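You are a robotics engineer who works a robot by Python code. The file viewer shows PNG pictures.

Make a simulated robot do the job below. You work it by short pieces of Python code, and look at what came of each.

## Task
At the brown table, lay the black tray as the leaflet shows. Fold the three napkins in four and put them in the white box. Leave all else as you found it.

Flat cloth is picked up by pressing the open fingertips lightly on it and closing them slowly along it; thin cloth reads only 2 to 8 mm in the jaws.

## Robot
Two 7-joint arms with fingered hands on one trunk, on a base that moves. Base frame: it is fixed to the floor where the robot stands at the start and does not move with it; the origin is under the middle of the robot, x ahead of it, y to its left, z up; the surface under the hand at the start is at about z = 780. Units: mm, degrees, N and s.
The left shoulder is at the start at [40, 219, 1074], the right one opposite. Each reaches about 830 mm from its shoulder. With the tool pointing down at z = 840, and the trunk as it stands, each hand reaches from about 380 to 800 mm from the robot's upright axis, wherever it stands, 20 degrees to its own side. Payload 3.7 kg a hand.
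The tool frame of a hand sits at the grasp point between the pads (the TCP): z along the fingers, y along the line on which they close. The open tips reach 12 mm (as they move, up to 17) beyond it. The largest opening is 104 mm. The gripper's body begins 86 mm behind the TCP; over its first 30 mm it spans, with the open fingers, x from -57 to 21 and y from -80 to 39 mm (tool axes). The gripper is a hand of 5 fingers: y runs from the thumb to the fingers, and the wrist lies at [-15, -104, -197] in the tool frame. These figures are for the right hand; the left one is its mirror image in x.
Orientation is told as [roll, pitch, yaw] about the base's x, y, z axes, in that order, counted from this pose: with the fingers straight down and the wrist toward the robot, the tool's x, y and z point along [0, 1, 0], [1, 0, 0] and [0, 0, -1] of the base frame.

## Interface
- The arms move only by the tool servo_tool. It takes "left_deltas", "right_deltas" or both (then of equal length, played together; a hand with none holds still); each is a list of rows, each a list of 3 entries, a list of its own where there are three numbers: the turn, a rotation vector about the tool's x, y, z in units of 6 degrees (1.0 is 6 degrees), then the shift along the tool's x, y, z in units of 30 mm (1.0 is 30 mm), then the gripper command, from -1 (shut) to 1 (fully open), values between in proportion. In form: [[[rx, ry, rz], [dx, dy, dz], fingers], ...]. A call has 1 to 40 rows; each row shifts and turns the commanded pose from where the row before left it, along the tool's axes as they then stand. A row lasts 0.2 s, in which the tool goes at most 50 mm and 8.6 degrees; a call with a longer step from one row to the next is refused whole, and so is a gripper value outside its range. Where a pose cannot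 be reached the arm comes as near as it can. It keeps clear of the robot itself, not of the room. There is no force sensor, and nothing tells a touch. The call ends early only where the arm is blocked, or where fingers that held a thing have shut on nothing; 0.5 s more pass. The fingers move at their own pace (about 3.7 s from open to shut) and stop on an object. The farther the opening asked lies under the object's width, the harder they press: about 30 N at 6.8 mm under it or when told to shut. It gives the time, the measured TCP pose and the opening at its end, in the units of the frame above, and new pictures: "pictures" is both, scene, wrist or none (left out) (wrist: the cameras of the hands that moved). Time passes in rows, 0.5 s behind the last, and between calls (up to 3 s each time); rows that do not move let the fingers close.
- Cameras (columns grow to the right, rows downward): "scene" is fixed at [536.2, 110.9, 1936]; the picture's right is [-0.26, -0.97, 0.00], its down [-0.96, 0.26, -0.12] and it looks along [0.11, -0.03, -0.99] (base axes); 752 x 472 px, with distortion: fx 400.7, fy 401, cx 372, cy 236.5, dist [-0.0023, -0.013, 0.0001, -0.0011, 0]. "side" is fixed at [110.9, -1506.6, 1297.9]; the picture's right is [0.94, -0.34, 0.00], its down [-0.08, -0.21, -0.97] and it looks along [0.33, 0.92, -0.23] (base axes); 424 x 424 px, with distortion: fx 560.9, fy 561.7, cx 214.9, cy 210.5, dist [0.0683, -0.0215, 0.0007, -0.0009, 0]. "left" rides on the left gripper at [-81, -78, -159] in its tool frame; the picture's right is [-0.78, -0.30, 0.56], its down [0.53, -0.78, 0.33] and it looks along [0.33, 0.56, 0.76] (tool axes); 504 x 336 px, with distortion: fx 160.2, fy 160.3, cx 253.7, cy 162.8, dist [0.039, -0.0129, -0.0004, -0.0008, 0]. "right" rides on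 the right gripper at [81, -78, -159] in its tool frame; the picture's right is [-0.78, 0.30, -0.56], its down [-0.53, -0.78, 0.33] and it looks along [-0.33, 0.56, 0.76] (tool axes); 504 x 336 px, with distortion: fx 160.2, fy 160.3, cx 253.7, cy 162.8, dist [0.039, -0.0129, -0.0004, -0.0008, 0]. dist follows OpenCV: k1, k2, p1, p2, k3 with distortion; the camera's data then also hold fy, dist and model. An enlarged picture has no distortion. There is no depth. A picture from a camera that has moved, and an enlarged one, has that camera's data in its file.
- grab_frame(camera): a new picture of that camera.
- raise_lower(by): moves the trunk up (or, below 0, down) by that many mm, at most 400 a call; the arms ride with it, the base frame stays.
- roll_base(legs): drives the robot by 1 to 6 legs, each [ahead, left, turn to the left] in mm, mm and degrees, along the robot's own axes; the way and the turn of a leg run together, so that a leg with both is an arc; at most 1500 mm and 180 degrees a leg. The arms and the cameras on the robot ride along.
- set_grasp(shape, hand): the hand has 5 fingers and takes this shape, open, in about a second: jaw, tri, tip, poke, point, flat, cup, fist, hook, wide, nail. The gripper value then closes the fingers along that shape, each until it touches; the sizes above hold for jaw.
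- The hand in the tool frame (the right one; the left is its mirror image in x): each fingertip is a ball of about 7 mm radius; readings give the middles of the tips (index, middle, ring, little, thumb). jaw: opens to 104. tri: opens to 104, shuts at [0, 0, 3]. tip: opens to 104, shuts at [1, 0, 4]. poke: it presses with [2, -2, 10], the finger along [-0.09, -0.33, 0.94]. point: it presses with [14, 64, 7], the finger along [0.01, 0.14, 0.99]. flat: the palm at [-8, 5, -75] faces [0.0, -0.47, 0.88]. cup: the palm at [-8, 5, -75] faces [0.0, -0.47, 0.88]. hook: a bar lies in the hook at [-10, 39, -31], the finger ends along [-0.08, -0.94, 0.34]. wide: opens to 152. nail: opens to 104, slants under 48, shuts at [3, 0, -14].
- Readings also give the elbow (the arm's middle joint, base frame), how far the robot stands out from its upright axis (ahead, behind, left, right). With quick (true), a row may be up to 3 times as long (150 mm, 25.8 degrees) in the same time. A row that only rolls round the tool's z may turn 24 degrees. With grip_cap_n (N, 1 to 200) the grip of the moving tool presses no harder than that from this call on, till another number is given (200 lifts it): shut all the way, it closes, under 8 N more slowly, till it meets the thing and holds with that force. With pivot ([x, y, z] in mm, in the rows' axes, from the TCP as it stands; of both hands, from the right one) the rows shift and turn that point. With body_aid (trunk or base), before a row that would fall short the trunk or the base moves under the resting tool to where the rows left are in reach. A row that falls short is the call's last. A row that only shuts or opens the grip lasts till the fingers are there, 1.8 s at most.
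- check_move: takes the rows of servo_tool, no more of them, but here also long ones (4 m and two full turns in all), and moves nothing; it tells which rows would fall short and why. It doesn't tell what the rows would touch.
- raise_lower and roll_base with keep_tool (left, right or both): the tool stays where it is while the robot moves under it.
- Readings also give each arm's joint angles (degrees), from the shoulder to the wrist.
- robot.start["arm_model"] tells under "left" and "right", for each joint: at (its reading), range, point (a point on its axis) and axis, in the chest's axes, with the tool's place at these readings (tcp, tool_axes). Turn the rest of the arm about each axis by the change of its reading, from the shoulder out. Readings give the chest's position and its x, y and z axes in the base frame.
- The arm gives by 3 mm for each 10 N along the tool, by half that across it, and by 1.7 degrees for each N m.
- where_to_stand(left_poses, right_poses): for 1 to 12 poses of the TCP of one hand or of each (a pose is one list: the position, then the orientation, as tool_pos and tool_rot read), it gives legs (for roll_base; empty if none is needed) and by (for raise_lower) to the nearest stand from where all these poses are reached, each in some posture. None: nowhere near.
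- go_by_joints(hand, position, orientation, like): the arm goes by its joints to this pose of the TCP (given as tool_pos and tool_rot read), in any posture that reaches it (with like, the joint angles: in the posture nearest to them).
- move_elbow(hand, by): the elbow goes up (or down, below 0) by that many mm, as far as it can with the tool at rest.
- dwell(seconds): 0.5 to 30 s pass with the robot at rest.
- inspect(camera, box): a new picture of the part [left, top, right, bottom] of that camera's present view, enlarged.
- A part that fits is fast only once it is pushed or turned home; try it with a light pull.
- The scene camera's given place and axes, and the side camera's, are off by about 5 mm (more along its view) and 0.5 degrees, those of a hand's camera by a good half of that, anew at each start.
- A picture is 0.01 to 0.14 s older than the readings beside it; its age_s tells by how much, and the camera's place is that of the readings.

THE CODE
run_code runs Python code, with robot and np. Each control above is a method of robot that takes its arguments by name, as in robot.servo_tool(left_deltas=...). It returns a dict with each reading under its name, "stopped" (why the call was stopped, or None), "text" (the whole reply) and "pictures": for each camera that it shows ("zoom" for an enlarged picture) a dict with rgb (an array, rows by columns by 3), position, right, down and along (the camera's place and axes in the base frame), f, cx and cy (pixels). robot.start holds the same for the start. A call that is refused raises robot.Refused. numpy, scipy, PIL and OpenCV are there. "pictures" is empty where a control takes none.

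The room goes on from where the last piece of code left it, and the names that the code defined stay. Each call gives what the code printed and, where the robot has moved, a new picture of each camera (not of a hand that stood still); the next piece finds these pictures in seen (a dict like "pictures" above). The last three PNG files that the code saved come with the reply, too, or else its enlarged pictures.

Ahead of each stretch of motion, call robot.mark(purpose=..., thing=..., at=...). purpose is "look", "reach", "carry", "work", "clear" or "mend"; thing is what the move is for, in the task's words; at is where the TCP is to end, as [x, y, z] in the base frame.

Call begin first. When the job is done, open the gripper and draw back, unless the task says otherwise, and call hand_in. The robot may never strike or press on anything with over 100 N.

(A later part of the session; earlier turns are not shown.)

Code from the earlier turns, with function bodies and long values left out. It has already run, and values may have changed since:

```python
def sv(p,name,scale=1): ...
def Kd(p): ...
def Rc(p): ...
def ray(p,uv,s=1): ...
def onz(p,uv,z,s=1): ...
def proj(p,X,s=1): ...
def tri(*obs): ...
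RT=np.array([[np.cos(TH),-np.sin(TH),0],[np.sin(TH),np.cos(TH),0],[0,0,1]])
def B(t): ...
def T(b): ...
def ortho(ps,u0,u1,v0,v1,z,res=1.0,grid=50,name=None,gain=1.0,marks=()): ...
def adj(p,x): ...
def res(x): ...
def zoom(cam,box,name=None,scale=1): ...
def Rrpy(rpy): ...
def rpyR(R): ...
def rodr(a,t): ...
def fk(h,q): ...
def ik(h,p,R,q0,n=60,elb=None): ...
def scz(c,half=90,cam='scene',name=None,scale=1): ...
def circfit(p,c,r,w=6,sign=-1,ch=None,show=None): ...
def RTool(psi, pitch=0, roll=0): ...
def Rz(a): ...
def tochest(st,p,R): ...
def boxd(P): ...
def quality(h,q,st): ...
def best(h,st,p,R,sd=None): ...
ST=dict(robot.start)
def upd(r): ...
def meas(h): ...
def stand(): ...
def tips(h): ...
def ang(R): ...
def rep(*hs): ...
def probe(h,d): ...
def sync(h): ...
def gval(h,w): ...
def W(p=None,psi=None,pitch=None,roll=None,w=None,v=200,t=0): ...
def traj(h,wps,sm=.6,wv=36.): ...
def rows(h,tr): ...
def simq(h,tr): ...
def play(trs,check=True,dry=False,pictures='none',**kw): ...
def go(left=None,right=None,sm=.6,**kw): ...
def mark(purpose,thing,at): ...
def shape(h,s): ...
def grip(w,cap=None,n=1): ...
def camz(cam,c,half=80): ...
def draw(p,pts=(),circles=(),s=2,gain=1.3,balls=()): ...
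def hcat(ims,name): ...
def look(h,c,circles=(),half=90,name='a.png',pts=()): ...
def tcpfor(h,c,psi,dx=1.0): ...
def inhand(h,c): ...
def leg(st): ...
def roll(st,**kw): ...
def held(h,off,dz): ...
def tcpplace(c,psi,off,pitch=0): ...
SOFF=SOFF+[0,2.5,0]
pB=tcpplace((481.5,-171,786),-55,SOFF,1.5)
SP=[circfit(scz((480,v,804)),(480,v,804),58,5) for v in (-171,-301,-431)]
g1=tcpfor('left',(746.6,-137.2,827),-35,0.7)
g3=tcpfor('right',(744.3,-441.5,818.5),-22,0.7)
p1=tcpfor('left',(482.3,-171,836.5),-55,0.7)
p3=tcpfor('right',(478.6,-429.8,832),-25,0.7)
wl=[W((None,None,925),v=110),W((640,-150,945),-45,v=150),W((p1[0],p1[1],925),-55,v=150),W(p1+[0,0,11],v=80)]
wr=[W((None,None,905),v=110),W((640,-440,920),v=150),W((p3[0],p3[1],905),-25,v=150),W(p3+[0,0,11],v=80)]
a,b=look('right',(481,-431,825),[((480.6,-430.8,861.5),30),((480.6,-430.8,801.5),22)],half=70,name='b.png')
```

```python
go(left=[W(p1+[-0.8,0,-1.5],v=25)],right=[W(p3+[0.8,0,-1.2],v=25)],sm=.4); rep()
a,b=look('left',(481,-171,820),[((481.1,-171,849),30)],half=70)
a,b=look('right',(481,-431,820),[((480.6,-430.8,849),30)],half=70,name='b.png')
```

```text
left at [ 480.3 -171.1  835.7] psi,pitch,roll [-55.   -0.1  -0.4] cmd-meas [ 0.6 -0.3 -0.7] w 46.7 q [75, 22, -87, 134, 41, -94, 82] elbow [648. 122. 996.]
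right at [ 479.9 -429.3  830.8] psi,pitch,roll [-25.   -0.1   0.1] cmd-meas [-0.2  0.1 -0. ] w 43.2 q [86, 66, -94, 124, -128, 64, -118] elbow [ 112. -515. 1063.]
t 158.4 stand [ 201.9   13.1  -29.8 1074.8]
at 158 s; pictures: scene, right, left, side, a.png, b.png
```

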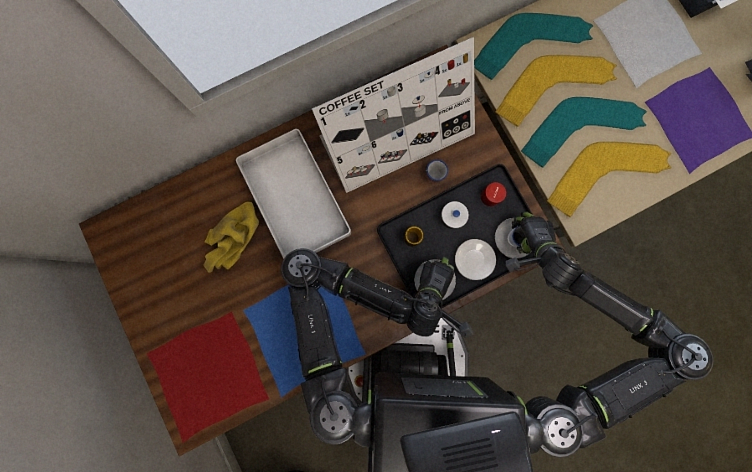

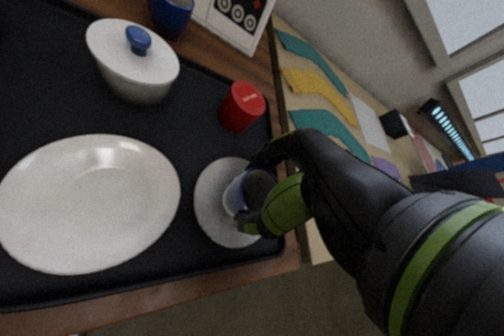

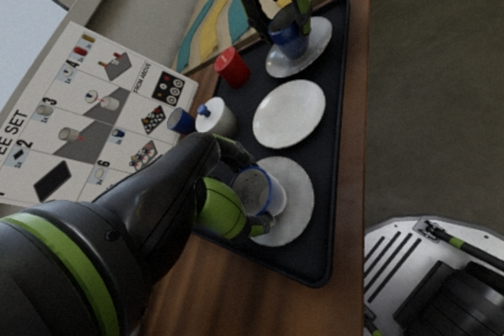

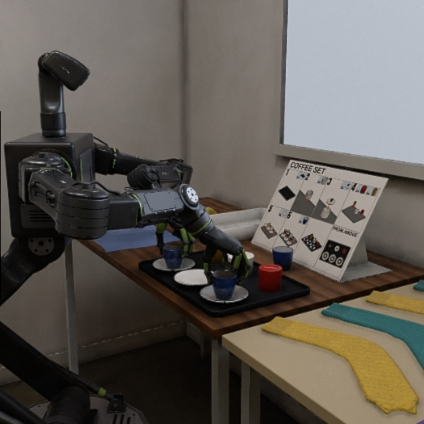

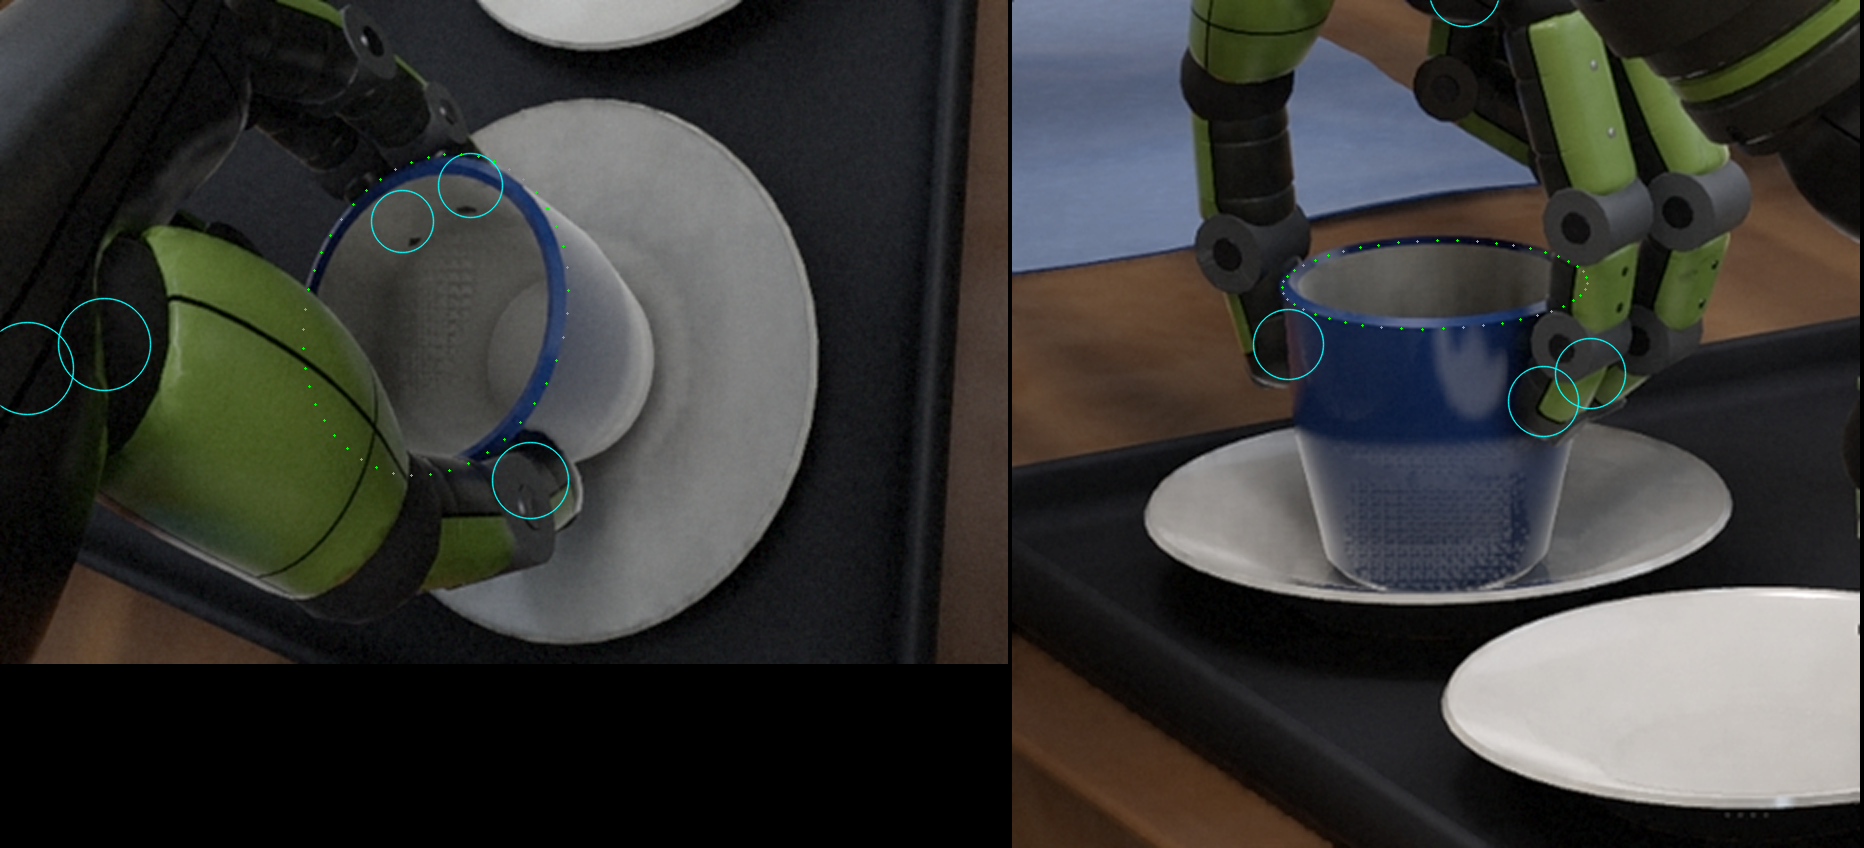

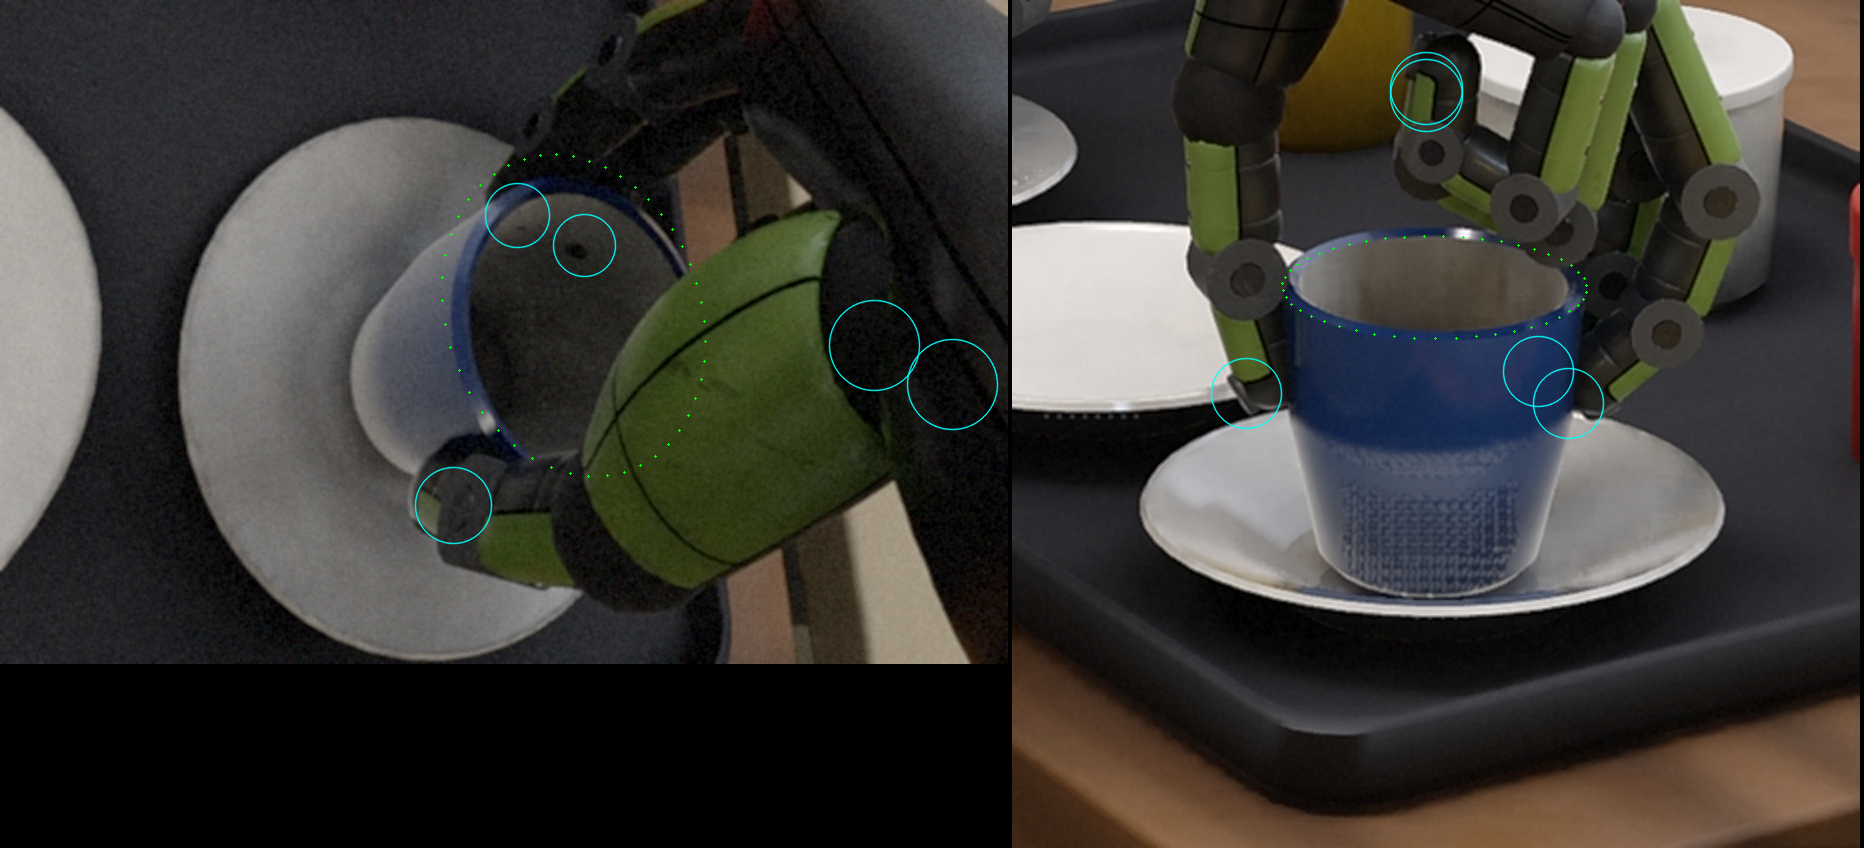

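```python
mark('clear','blue cup',(479,-430,900))
grip({'left':80,'right':80})
g2=tcpfor('right',(746.8,-315.3,818.5),-12,0.7)
wl=[W((None,None,915),v=110),W((600,-90,940),-42,v=170),W((740,10,940),-28,w=70,v=170)]
wr=[W((None,None,910),v=110),W((g2[0]-8,g2[1]-5,915),-12,w=88,v=180),W((g2[0],g2[1],866),v=90)]
mark('reach','blue cup',g2)
go(left=wl,right=wr,dry=True); go(left=wl,right=wr); rep()
a,b=look('right',(750,-318,850),[((749.7,-317.6,840),30)],half=80,name='b.png')
cc=circfit(a,(746,-315,840),30,4,ch=[-1,0,1]); print(cc)
```

```text
left 18 rows; sim (array([ 79.,  65., -65., 121.,  64., -84.,  55.]), array([  8.5, 123.7, 998.7]), np.float64(0.2))
right 18 rows; sim (array([  89.,   15.,  -91.,   68., -115.,   60., -138.]), array([  20.2,  128.2, 1062.8]), np.float64(0.2))
every row is in reach
left 
left at [739.3   9.6 939.4] psi,pitch,roll [-28.    0.2  -0.3] cmd-meas [0.7 0.4 0.6] w 71.8 q [78, 66, -63, 123, 64, -85, 55] elbow [ 613.  352. 1056.]
right at [ 746.6 -315.4  865.2] psi,pitch,roll [-12.2  -0.1  -0.2] cmd-meas [0.3 0.8 0.8] w 88.6 q [88, 16, -89, 70, -116, 61, -137] elbow [ 364. -410. 1068.]
t 164.6 stand [ 201.9   13.1  -29.8 1076.6]
(array([ 745.8, -315.1,  840. ]), np.float64(59.0), 0.07)
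at 165 s; pictures: scene, right, left, side, b.png
```

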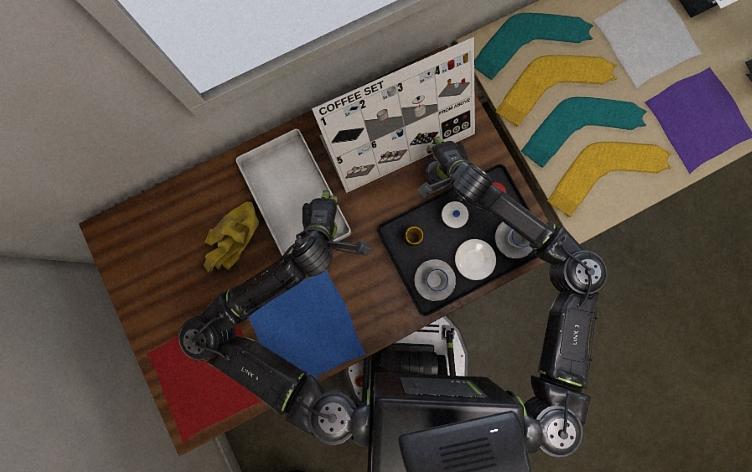

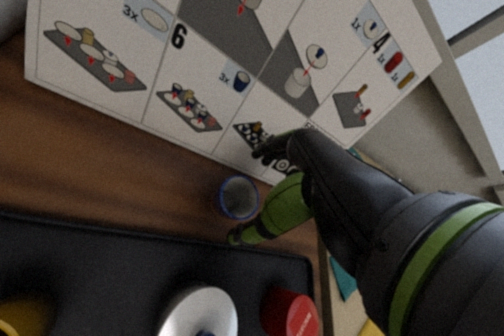

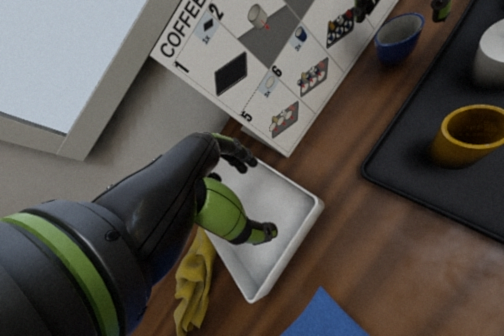

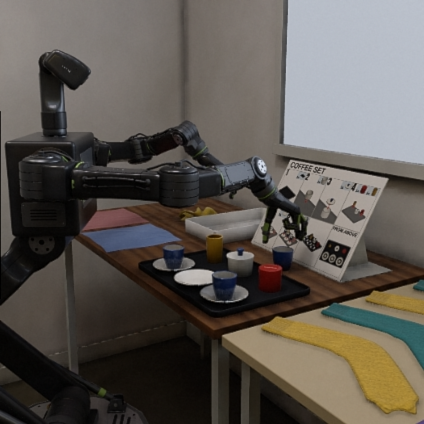

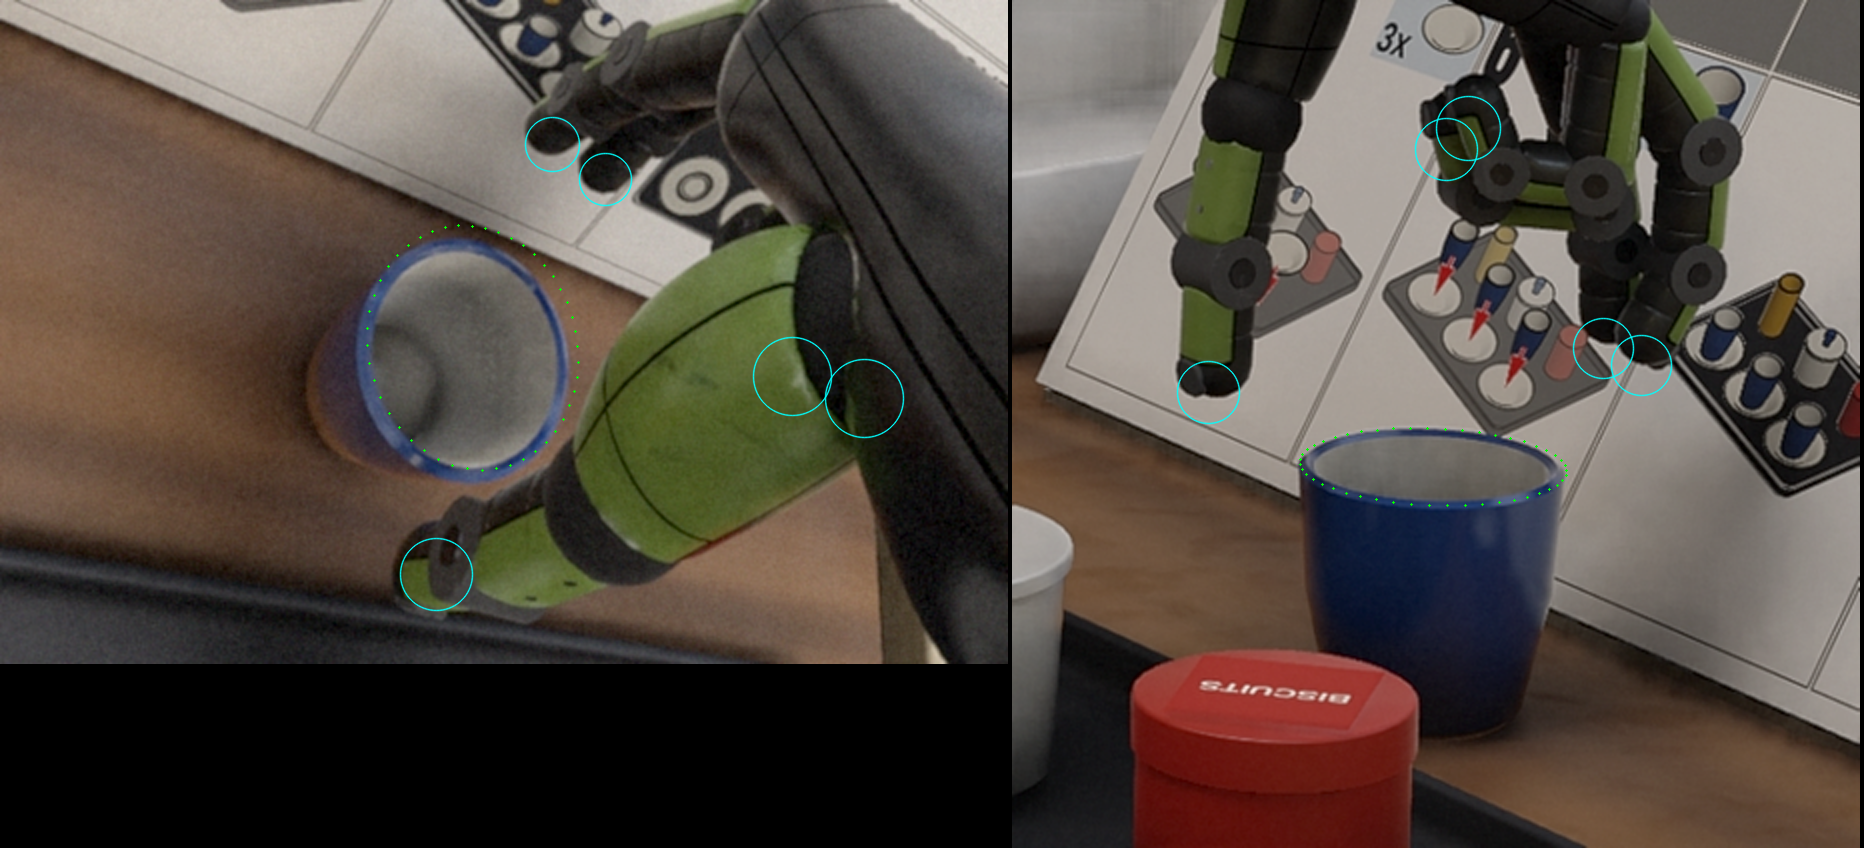

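```python
g2=tcpfor('right',(747.2,-315.6,818.5),-12,0.7)
mark('reach','blue cup',g2)
go(right=[W(g2,w=78,v=60)],sm=.4)
grip({'right':0},cap=11); rep('right'); print(ST['right_fingertips'])
assert ST['right_grip_width']>40
p2=tcpfor('right',(478.2,-299.5,831),5,0.7)
wr=[W((None,None,920),v=110),W((630,-310,940),v=160),W((p2[0],p2[1],915),5,v=160),W(p2+[0,0,11],v=80)]
mark('carry','blue cup',p2)
go(right=wr,dry=True); go(right=wr); rep('right')
a,b=look('right',(480,-301,825),[((479.4,-300.3,861),30),((479.4,-300.3,804),58)],half=70,name='b.png')
```

```text
right at [ 747.1 -315.7  817.9] psi,pitch,roll [-12.1  -0.2  -0.3] cmd-meas [0.3 0.8 0.6] w 45.1 q [84, 15, -92, 69, -120, 56, -135] elbow [ 365. -407. 1044.]
t 168.4 stand [ 201.9   13.1  -29.8 1076.6]
[[8.8, 26.4, 4.0], [-9.4, 29.3, 4.1], [-25.2, -6.9, -59.5], [-35.5, -6.8, -66.2], [0.2, -33.4, 2.9]]
right 21 rows; sim (array([  83.,   59.,  -91.,  133., -124.,   60., -133.]), array([  10.7,  126.9, 1044.7]), np.float64(0.1))
every row is in reach
right 
right at [ 477.2 -299.   841.5] psi,pitch,roll [ 4.8 -0.1  0.1] cmd-meas [0.9 0.2 0.5] w 42.7 q [84, 59, -92, 134, -124, 60, -132] elbow [ 152. -515. 1057.]
t 173.1 stand [ 201.9   13.1  -29.8 1076.5]
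at 173 s; pictures: scene, right, side, b.png
```

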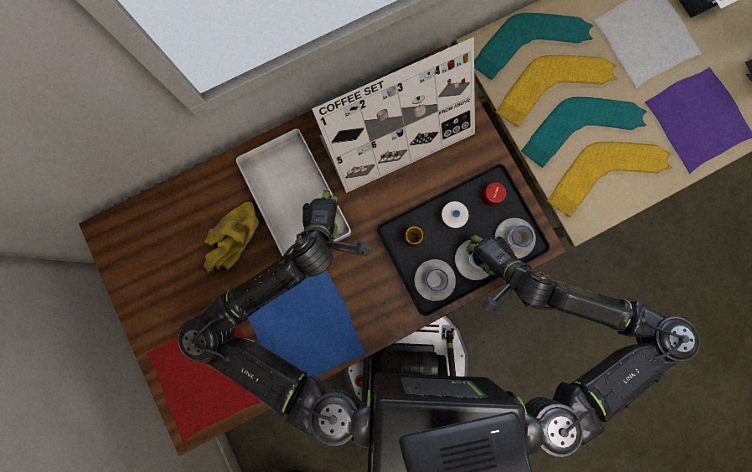

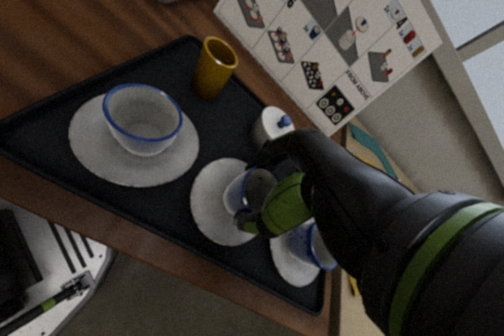

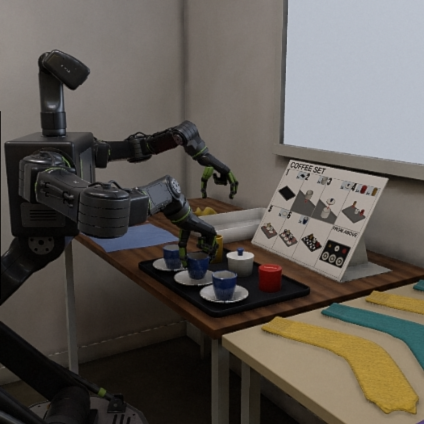

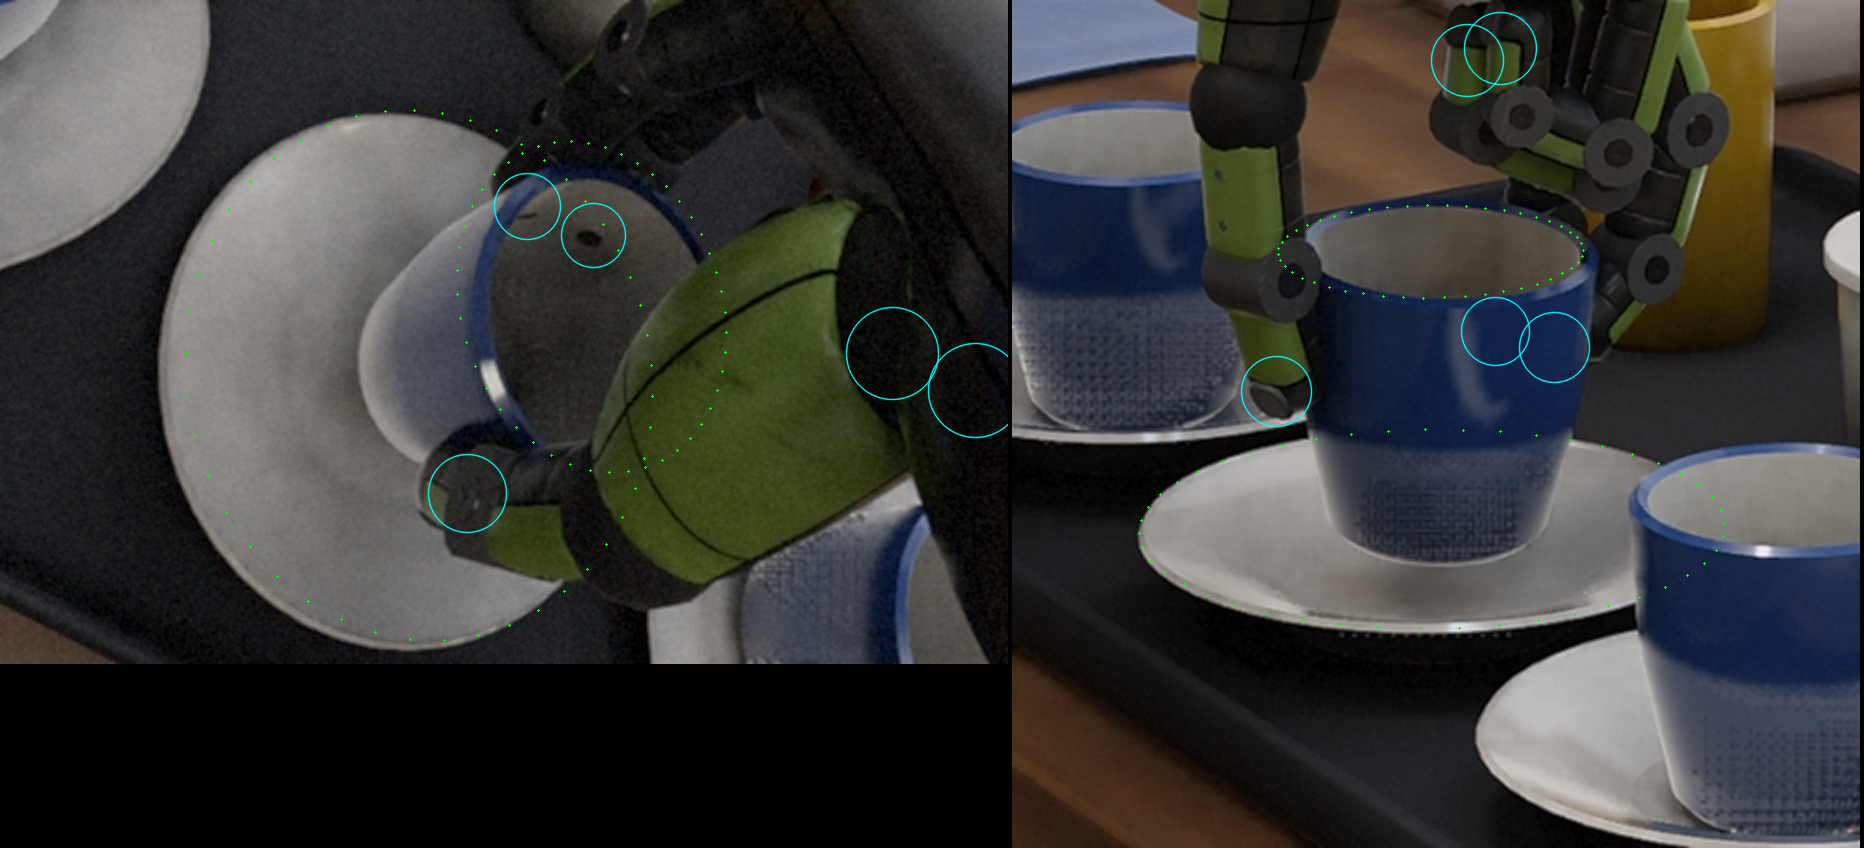

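```python
go(right=[W(p2+[-0.5,2,-1],v=25)],sm=.4); rep('right')
mark('clear','blue cup',(600,-330,945))
grip({'right':78})
wr=[W((None,None,915),v=110),W((600,-330,945),-15,w=70,v=170)]
go(right=wr); rep('right')
def simpath(h,st,poses,q0):
    q=np.array(q0,float); out=[]; prev=None
    for x in poses:
        x=np.array(x,float); xs=[x] if prev is None else [prev+(x-prev)*t for t in np.linspace(0,1,7)[1:]]
        em=0
        for y in xs:
            q,e,P=ik(h,*tochest(st,y[:3],RTool(*y[3:5])),q,150); em=max(em,e)
        prev=x; out.append((q.round().astype(int).tolist(),np.round(quality(h,q,st)).astype(int).tolist(),round(float(em),1)))
    return out
qL=ST['left_joint angles'];qR=ST['right_joint angles']
for st in [(30,250,0,1074),(60,280,5,1074)]:
    print(st)
    for h,q,ps in [('left',qL,[(630,330,900,0,0),(630,330,790,0,0),(425,330,795,0,25),(645,620,900,0,0),(645,620,790,0,0),(440,620,795,0,25)]),('right',qR,[(630,110,900,0,0),(630,110,790,0,0),(425,110,795,0,25),(645,400,900,0,0),(645,400,790,0,0),(440,400,795,0,25)])]:
        for o,p in zip(simpath(h,st,ps,q),ps): print('  ',h,p,o)
a=scz((548,-301,820),260); sv(draw(a),'a.png'); a=scz((548,-301,820),240,'side'); sv(draw(a),'b.png')
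```

```text
right at [ 477.3 -297.3  829.4] psi,pitch,roll [ 4.8 -0.1  0.1] cmd-meas [0.4 0.5 0.6] w 42.7 q [82, 59, -92, 133, -126, 59, -131] elbow [ 154. -514. 1051.]
t 174.3 stand [ 201.9   13.1  -29.8 1076.5]
right at [ 599.5 -330.4  944.4] psi,pitch,roll [-14.9  -0.1  -0.1] cmd-meas [0.5 0.4 0.6] w 58.3 q [97, 40, -86, 108, -113, 75, -123] elbow [ 257. -487. 1109.]
t 178.3 stand [ 201.9   13.1  -29.8 1076.1]
(30, 250, 0, 1074)
   left (630, 330, 900, 0, 0) ([82, 25, -74, 86, 50, -82, 58], [33, 140, 1039], 0.1)
   left (630, 330, 790, 0, 0) ([72, 25, -79, 84, 41, -72, 62], [43, 137, 986], 0.0)
   left (425, 330, 795, 0, 25) ([57, 35, -96, 137, -9, -102, 93], [7, 112, 926], 0.1)
   left (645, 620, 900, 0, 0) ([87, 56, -81, 77, 73, -61, 24], [54, 186, 1068], 0.3)
   left (645, 620, 790, 0, 0) ([76, 55, -85, 75, 68, -48, 27], [62, 184, 1029], 0.0)
   left (440, 620, 795, 0, 25) ([53, 95, -90, 130, -15, -36, 103], [14, 211, 1082], 0.3)
   right (630, 110, 900, 0, 0) ([92, 34, -89, 89, -119, 72, -120], [43, 159, 1086], 0.0)
   right (630, 110, 790, 0, 0) ([82, 33, -94, 87, -130, 62, -115], [34, 157, 1034], 0.0)
   right (425, 110, 795, 0, 25) ([107, 18, -144, 141, -161, 95, -37], [3, 117, 1148], 20.8)
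   right (645, 400, 900, 0, 0) ([98, -20, -105, 37, -104, 66, -117], [3, 78, 1112], 0.3)
   right (645, 400, 790, 0, 0) ([79, -20, -90, 34, -132, 64, -116], [3, 77, 1021], 2.1)
   right (440, 400, 795, 0, 25) ([77, -13, -108, 98, -161, 105, -66], [3, 83, 1000], 0.1)
(60, 280, 5, 1074)
   left (630, 330, 900, 0, 0) ([83, 16, -76, 86, 49, -84, 62], [31, 127, 1040], 0.0)
   left (630, 330, 790, 0, 0) ([73, 16, -82, 84, 40, -75, 66], [39, 123, 985], 0.0)
   left (425, 330, 795, 0, 25) ([61, 23, -102, 135, -7, -109, 96], [6, 87, 924], 0.1)
   left (645, 620, 900, 0, 0) ([89, 51, -85, 84, 71, -62, 32], [53, 179, 1075], 0.3)
   left (645, 620, 790, 0, 0) ([79, 50, -89, 82, 63, -49, 36], [58, 177, 1033], 0.0)
   left (440, 620, 795, 0, 25) ([53, 89, -90, 135, -13, -43, 97], [9, 176, 1060], 0.2)
   right (630, 110, 900, 0, 0) ([93, 50, -89, 103, -120, 74, -117], [41, 181, 1085], 0.0)
   right (630, 110, 790, 0, 0) ([81, 49, -95, 101, -133, 64, -110], [31, 179, 1039], 0.0)
   right (425, 110, 795, 0, 25) ([97, 22, -144, 141, -161, 108, -35], [3, 97, 1096], 52.6)
   right (645, 400, 900, 0, 0) ([110, -5, -119, 67, -97, 62, -98], [18, 92, 1174], 16.2)
   right (645, 400, 790, 0, 0) ([99, -8, -126, 64, -106, 55, -90], [15, 94, 1114], 0.0)
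   right (440, 400, 795, 0, 25) ([102, -20, -126, 110, -134, 98, -34], [3, 78, 1126], 0.1)
at 179 s; pictures: scene, right, side, a.png, b.png
```

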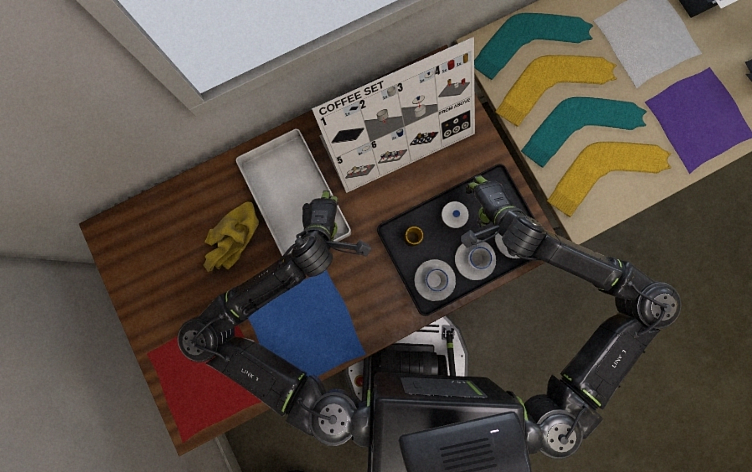

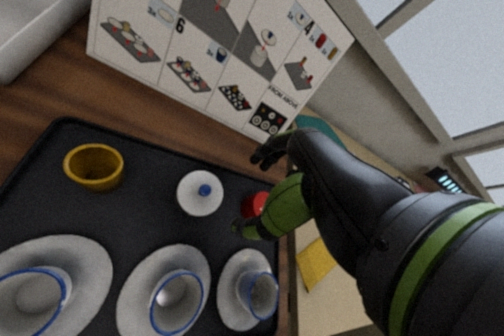

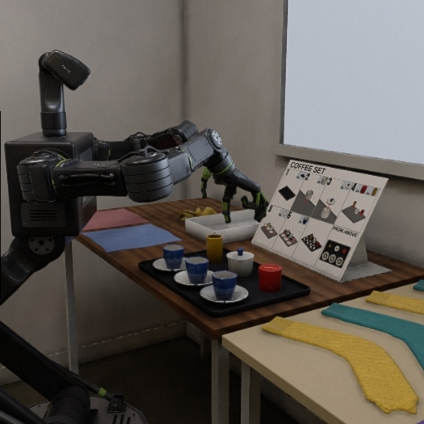

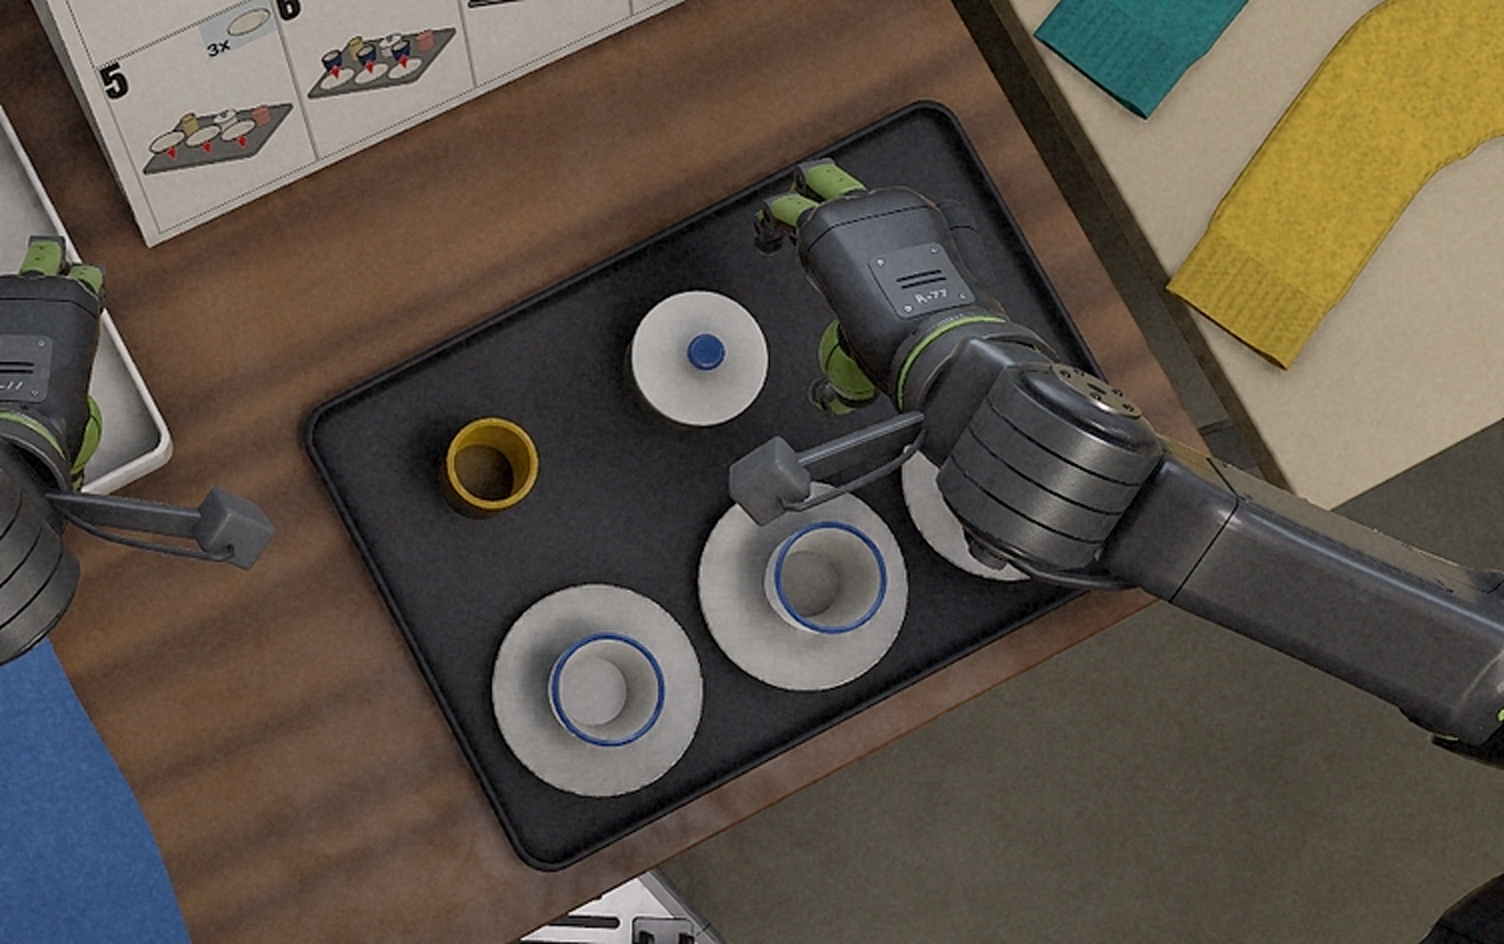

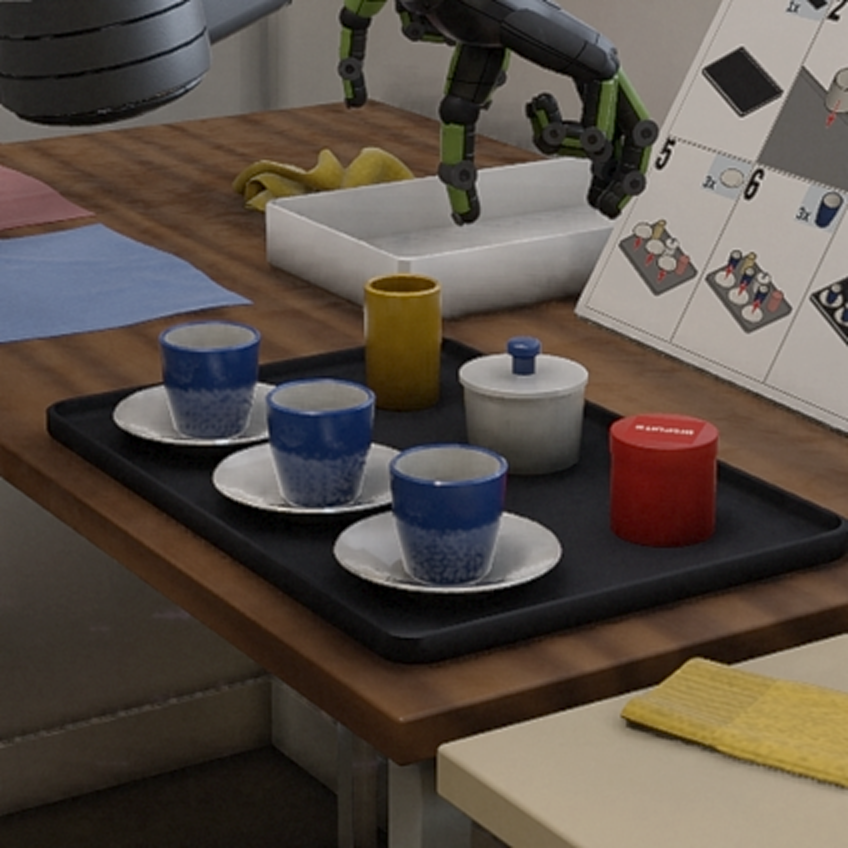

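```python
for v in (-171,-303): print(circfit(scz((480,v,849.5)),(480,v,849.5),30,5,ch=[-1,0,1]), circfit(scz((480,v,804)),(480,v,804),58,4))
for st in [(-10,225,0,1074)]:
    print(st)
    for h,q,ps in [('left',qL,[(630,330,900,0,0),(630,330,790,0,0),(425,330,795,0,25),(455,110,850,-90,0),(455,110,790,-90,0),(455,315,795,-90,25)]),('right',[85,30,-80,88,55,-75,58],[(630,110,900,0,0),(630,110,790,0,0),(425,110,795,0,25),(455,330,790,90,0),(455,130,795,90,25),(800,90,830,0,30)])]:
        for o,p in zip(simpath(h,st,ps,q),ps): print('  ',h,p,o)
print(leg((-10,225,0)))
```

```text
(array([ 481.2, -169.6,  849.5]), np.float64(60.1), 0.06) (array([ 481., -171.,  804.]), np.float64(116.3), 0.06)
(array([ 479. , -303.5,  849.5]), np.float64(60.0), 0.05) (array([ 479.5, -300.3,  804. ]), np.float64(116.4), 0.06)
(-10, 225, 0, 1074)
   left (630, 330, 900, 0, 0) ([82, 24, -73, 76, 52, -77, 50], [38, 139, 1042], 0.0)
   left (630, 330, 790, 0, 0) ([72, 23, -77, 73, 44, -67, 54], [46, 135, 990], 0.0)
   left (425, 330, 795, 0, 25) ([56, 42, -90, 133, -6, -91, 90], [11, 152, 936], 0.0)
   left (455, 110, 850, -90, 0) ([89, 10, -94, 79, 107, -52, -28], [33, 119, 1070], 0.2)
   left (455, 110, 790, -90, 0) ([84, 9, -97, 76, 104, -47, -31], [32, 116, 1037], 0.1)
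   left (455, 315, 795, -90, 25) ([62, 47, -75, 88, 131, -52, -76], [33, 171, 972], 0.1)
   right (630, 110, 900, 0, 0) ([87, 25, -80, 76, 56, -74, 52], [41, 145, 1061], 0.0)
   right (630, 110, 790, 0, 0) ([77, 25, -84, 74, 48, -64, 57], [48, 142, 1008], 0.0)
   right (425, 110, 795, 0, 25) ([63, 43, -97, 134, -4, -91, 95], [10, 152, 959], 0.0)
   right (455, 330, 790, 90, 0) ([90, 9, -107, 77, 115, -40, -34], [32, 119, 1070], 0.2)
   right (455, 130, 795, 90, 25) ([68, 48, -84, 88, 138, -49, -80], [26, 177, 991], 0.1)
   right (800, 90, 830, 0, 30) ([80, -5, -144, 5, 105, -13, 40], [3, 96, 1005], 10.4)
(array([-289.2,   78.5,    0. ]), 29.8)
at 179 s; pictures: 362_zoom.png, 363_zoom.png, 364_zoom.png
```

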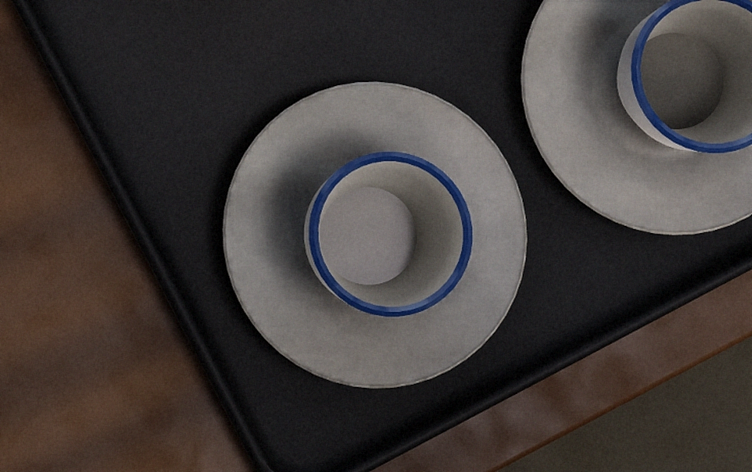

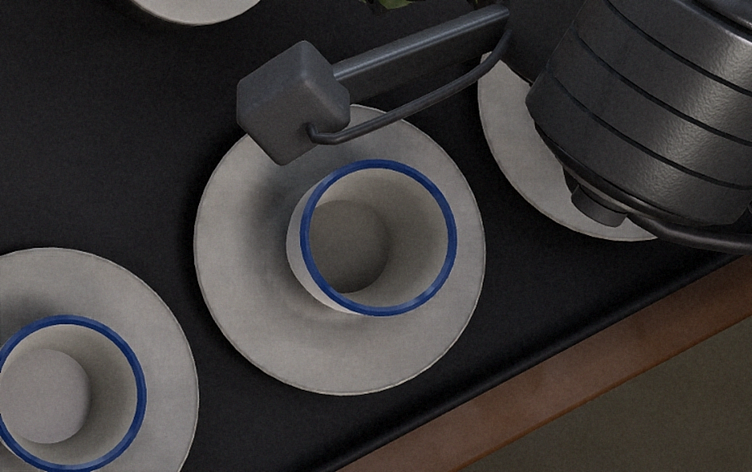

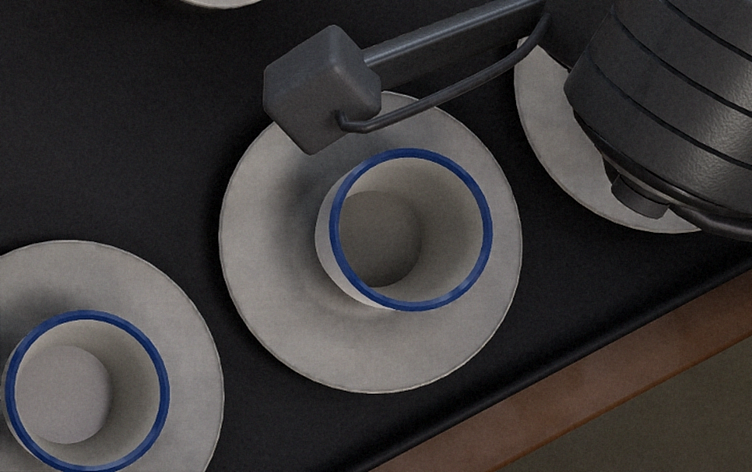

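```python
mark('reach','blue napkin',(630,330,790))
r=roll((-10,225,0)); rep()
def jsweep(h,q0,q1):
    st=stand(); M=Rz(st[2]); o=np.array([st[0],st[1],st[3]])
    for t in np.linspace(0,1,9):
        x,R,P,A=fk(h,np.array(q0)+(np.array(q1)-q0)*t); print(round(t,2),(M@x+o).round(),'cam',(M@(x+R@[81 if h=='right' else -81,-78,-159])+o).round(),'elb',(M@P[3]+o).round())
qn,e,_=ik('right',*tochest(stand(),(610,105,930),RTool(0)),[92,28,-82,80,60,-76,52]); print(qn,e)
jsweep('right',np.array(ST['right_joint angles']),qn)
nb=scz((520,225,781),190); _=ortho(nb,350,700,50,400,781.5,.4,grid=20,name='a.png',gain=1.3)
```

```text
left at [459.5 492.5 940.1] psi,pitch,roll [ 1.7 -0.1 -0.2] cmd-meas [ 0.2 -0.4 -0.3] w 71.8 q [80, 66, -65, 122, 64, -84, 56] elbow [ 181.  727. 1060.]
right at [507.5 127.9 945.4] psi,pitch,roll [14.9 -0.1 -0.1] cmd-meas [ 0.6 -0.2 -0.5] w 68.6 q [97, 40, -86, 108, -113, 75, -123] elbow [ 288. -179. 1109.]
t 181.0 stand [  -6.5  227.9    0.1 1075.9]
[ 90.9  29.6 -82.   83.3  59.8 -76.6  55.1] 0.29496351848763463
0.0 [505. 129. 947.] cam [ 408.  186. 1106.] elb [ 288. -179. 1109.]
0.12 [467. 232. 979.] cam [ 440.  190. 1167.] elb [ 292. -173. 1106.]
0.25 [ 462.  296. 1063.] cam [ 496.  157. 1196.] elb [ 297. -168. 1103.]
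0.38 [ 508.  304. 1153.] cam [ 546.  114. 1169.] elb [ 301. -162. 1100.]
0.5 [ 587.  264. 1196.] cam [ 560.   93. 1107.] elb [ 304. -156. 1097.]
0.62 [ 662.  201. 1172.] cam [ 537.  108. 1055.] elb [ 308. -150. 1094.]
0.75 [ 696.  144. 1095.] cam [ 508.  145. 1046.] elb [ 312. -144. 1090.]
0.88 [ 676.  112. 1002.] cam [ 505.  177. 1070.] elb [ 315. -138. 1087.]
1.0 [610. 105. 930.] cam [ 532.  186. 1089.] elb [ 318. -132. 1084.]
at 181 s; pictures: scene, right, left, side, a.png
```

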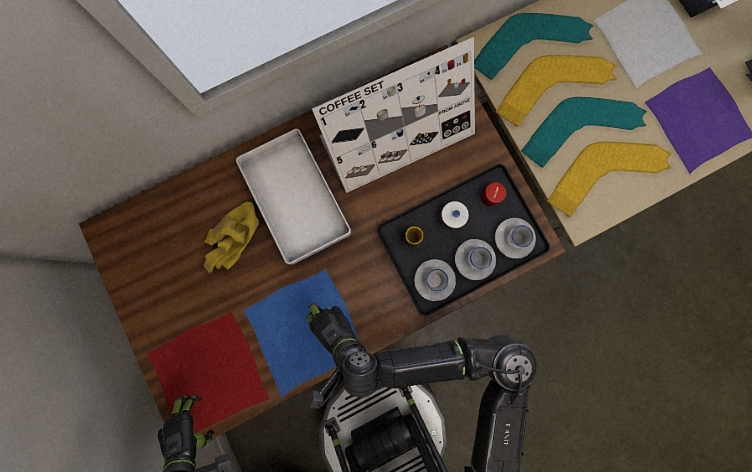

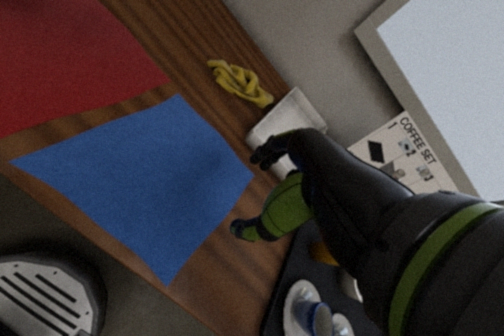

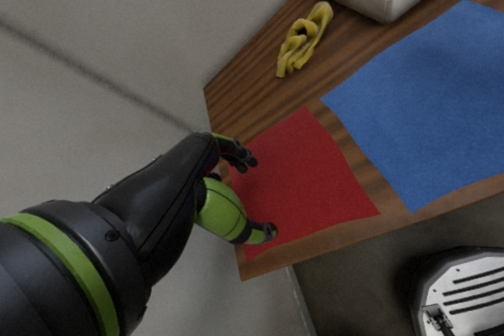

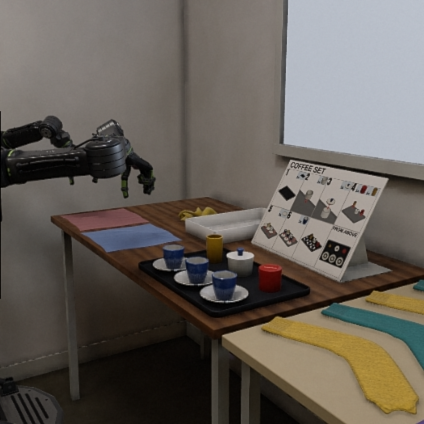

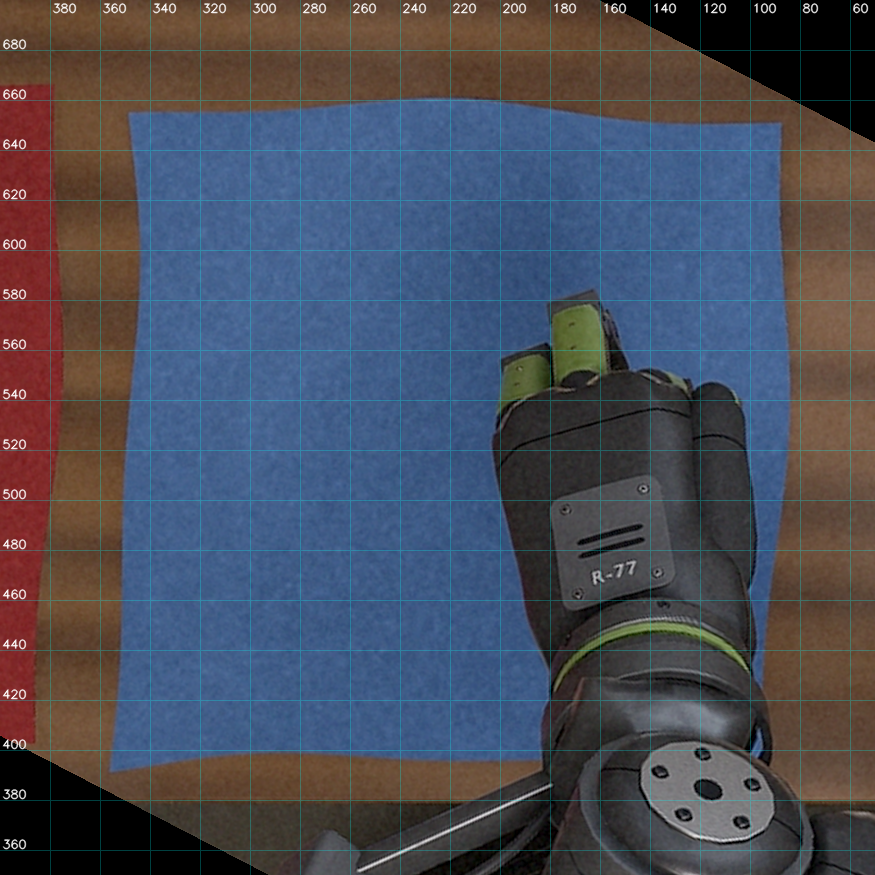

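```python
def byjoints(h,p,psi,pitch,like):
    r=upd(robot.go_by_joints(hand=h,position=[float(x) for x in B(p)],orientation=[float(x) for x in rpyR(RT@RTool(psi,pitch))],like=[float(x) for x in like])); sync(h); return r
qn,e,_=ik('right',*tochest(stand(),(615,108,910),RTool(8)),[90,28,-83,80,60,-74,50]); print(qn,e)
mark('reach','blue napkin',(623,108,792))
try:
    r=byjoints('right',(615,108,910),8,0,qn); rep('right')
except robot.Refused as ex: print('refused',ex)
```

```text
[ 88.5  30.4 -82.   81.9  61.7 -70.4  46.3] 0.010298063796849482
right at [615.  108.  909.7] psi,pitch,roll [ 8.  -0.1 -0.1] cmd-meas [0.1 0.3 0.2] w 68.6 q [87, 30, -79, 83, 60, -72, 46] elbow [ 316. -137. 1064.]
t 186.0 stand [  -6.6  227.9    0.1 1076. ]
at 186 s; pictures: scene, right, side
```

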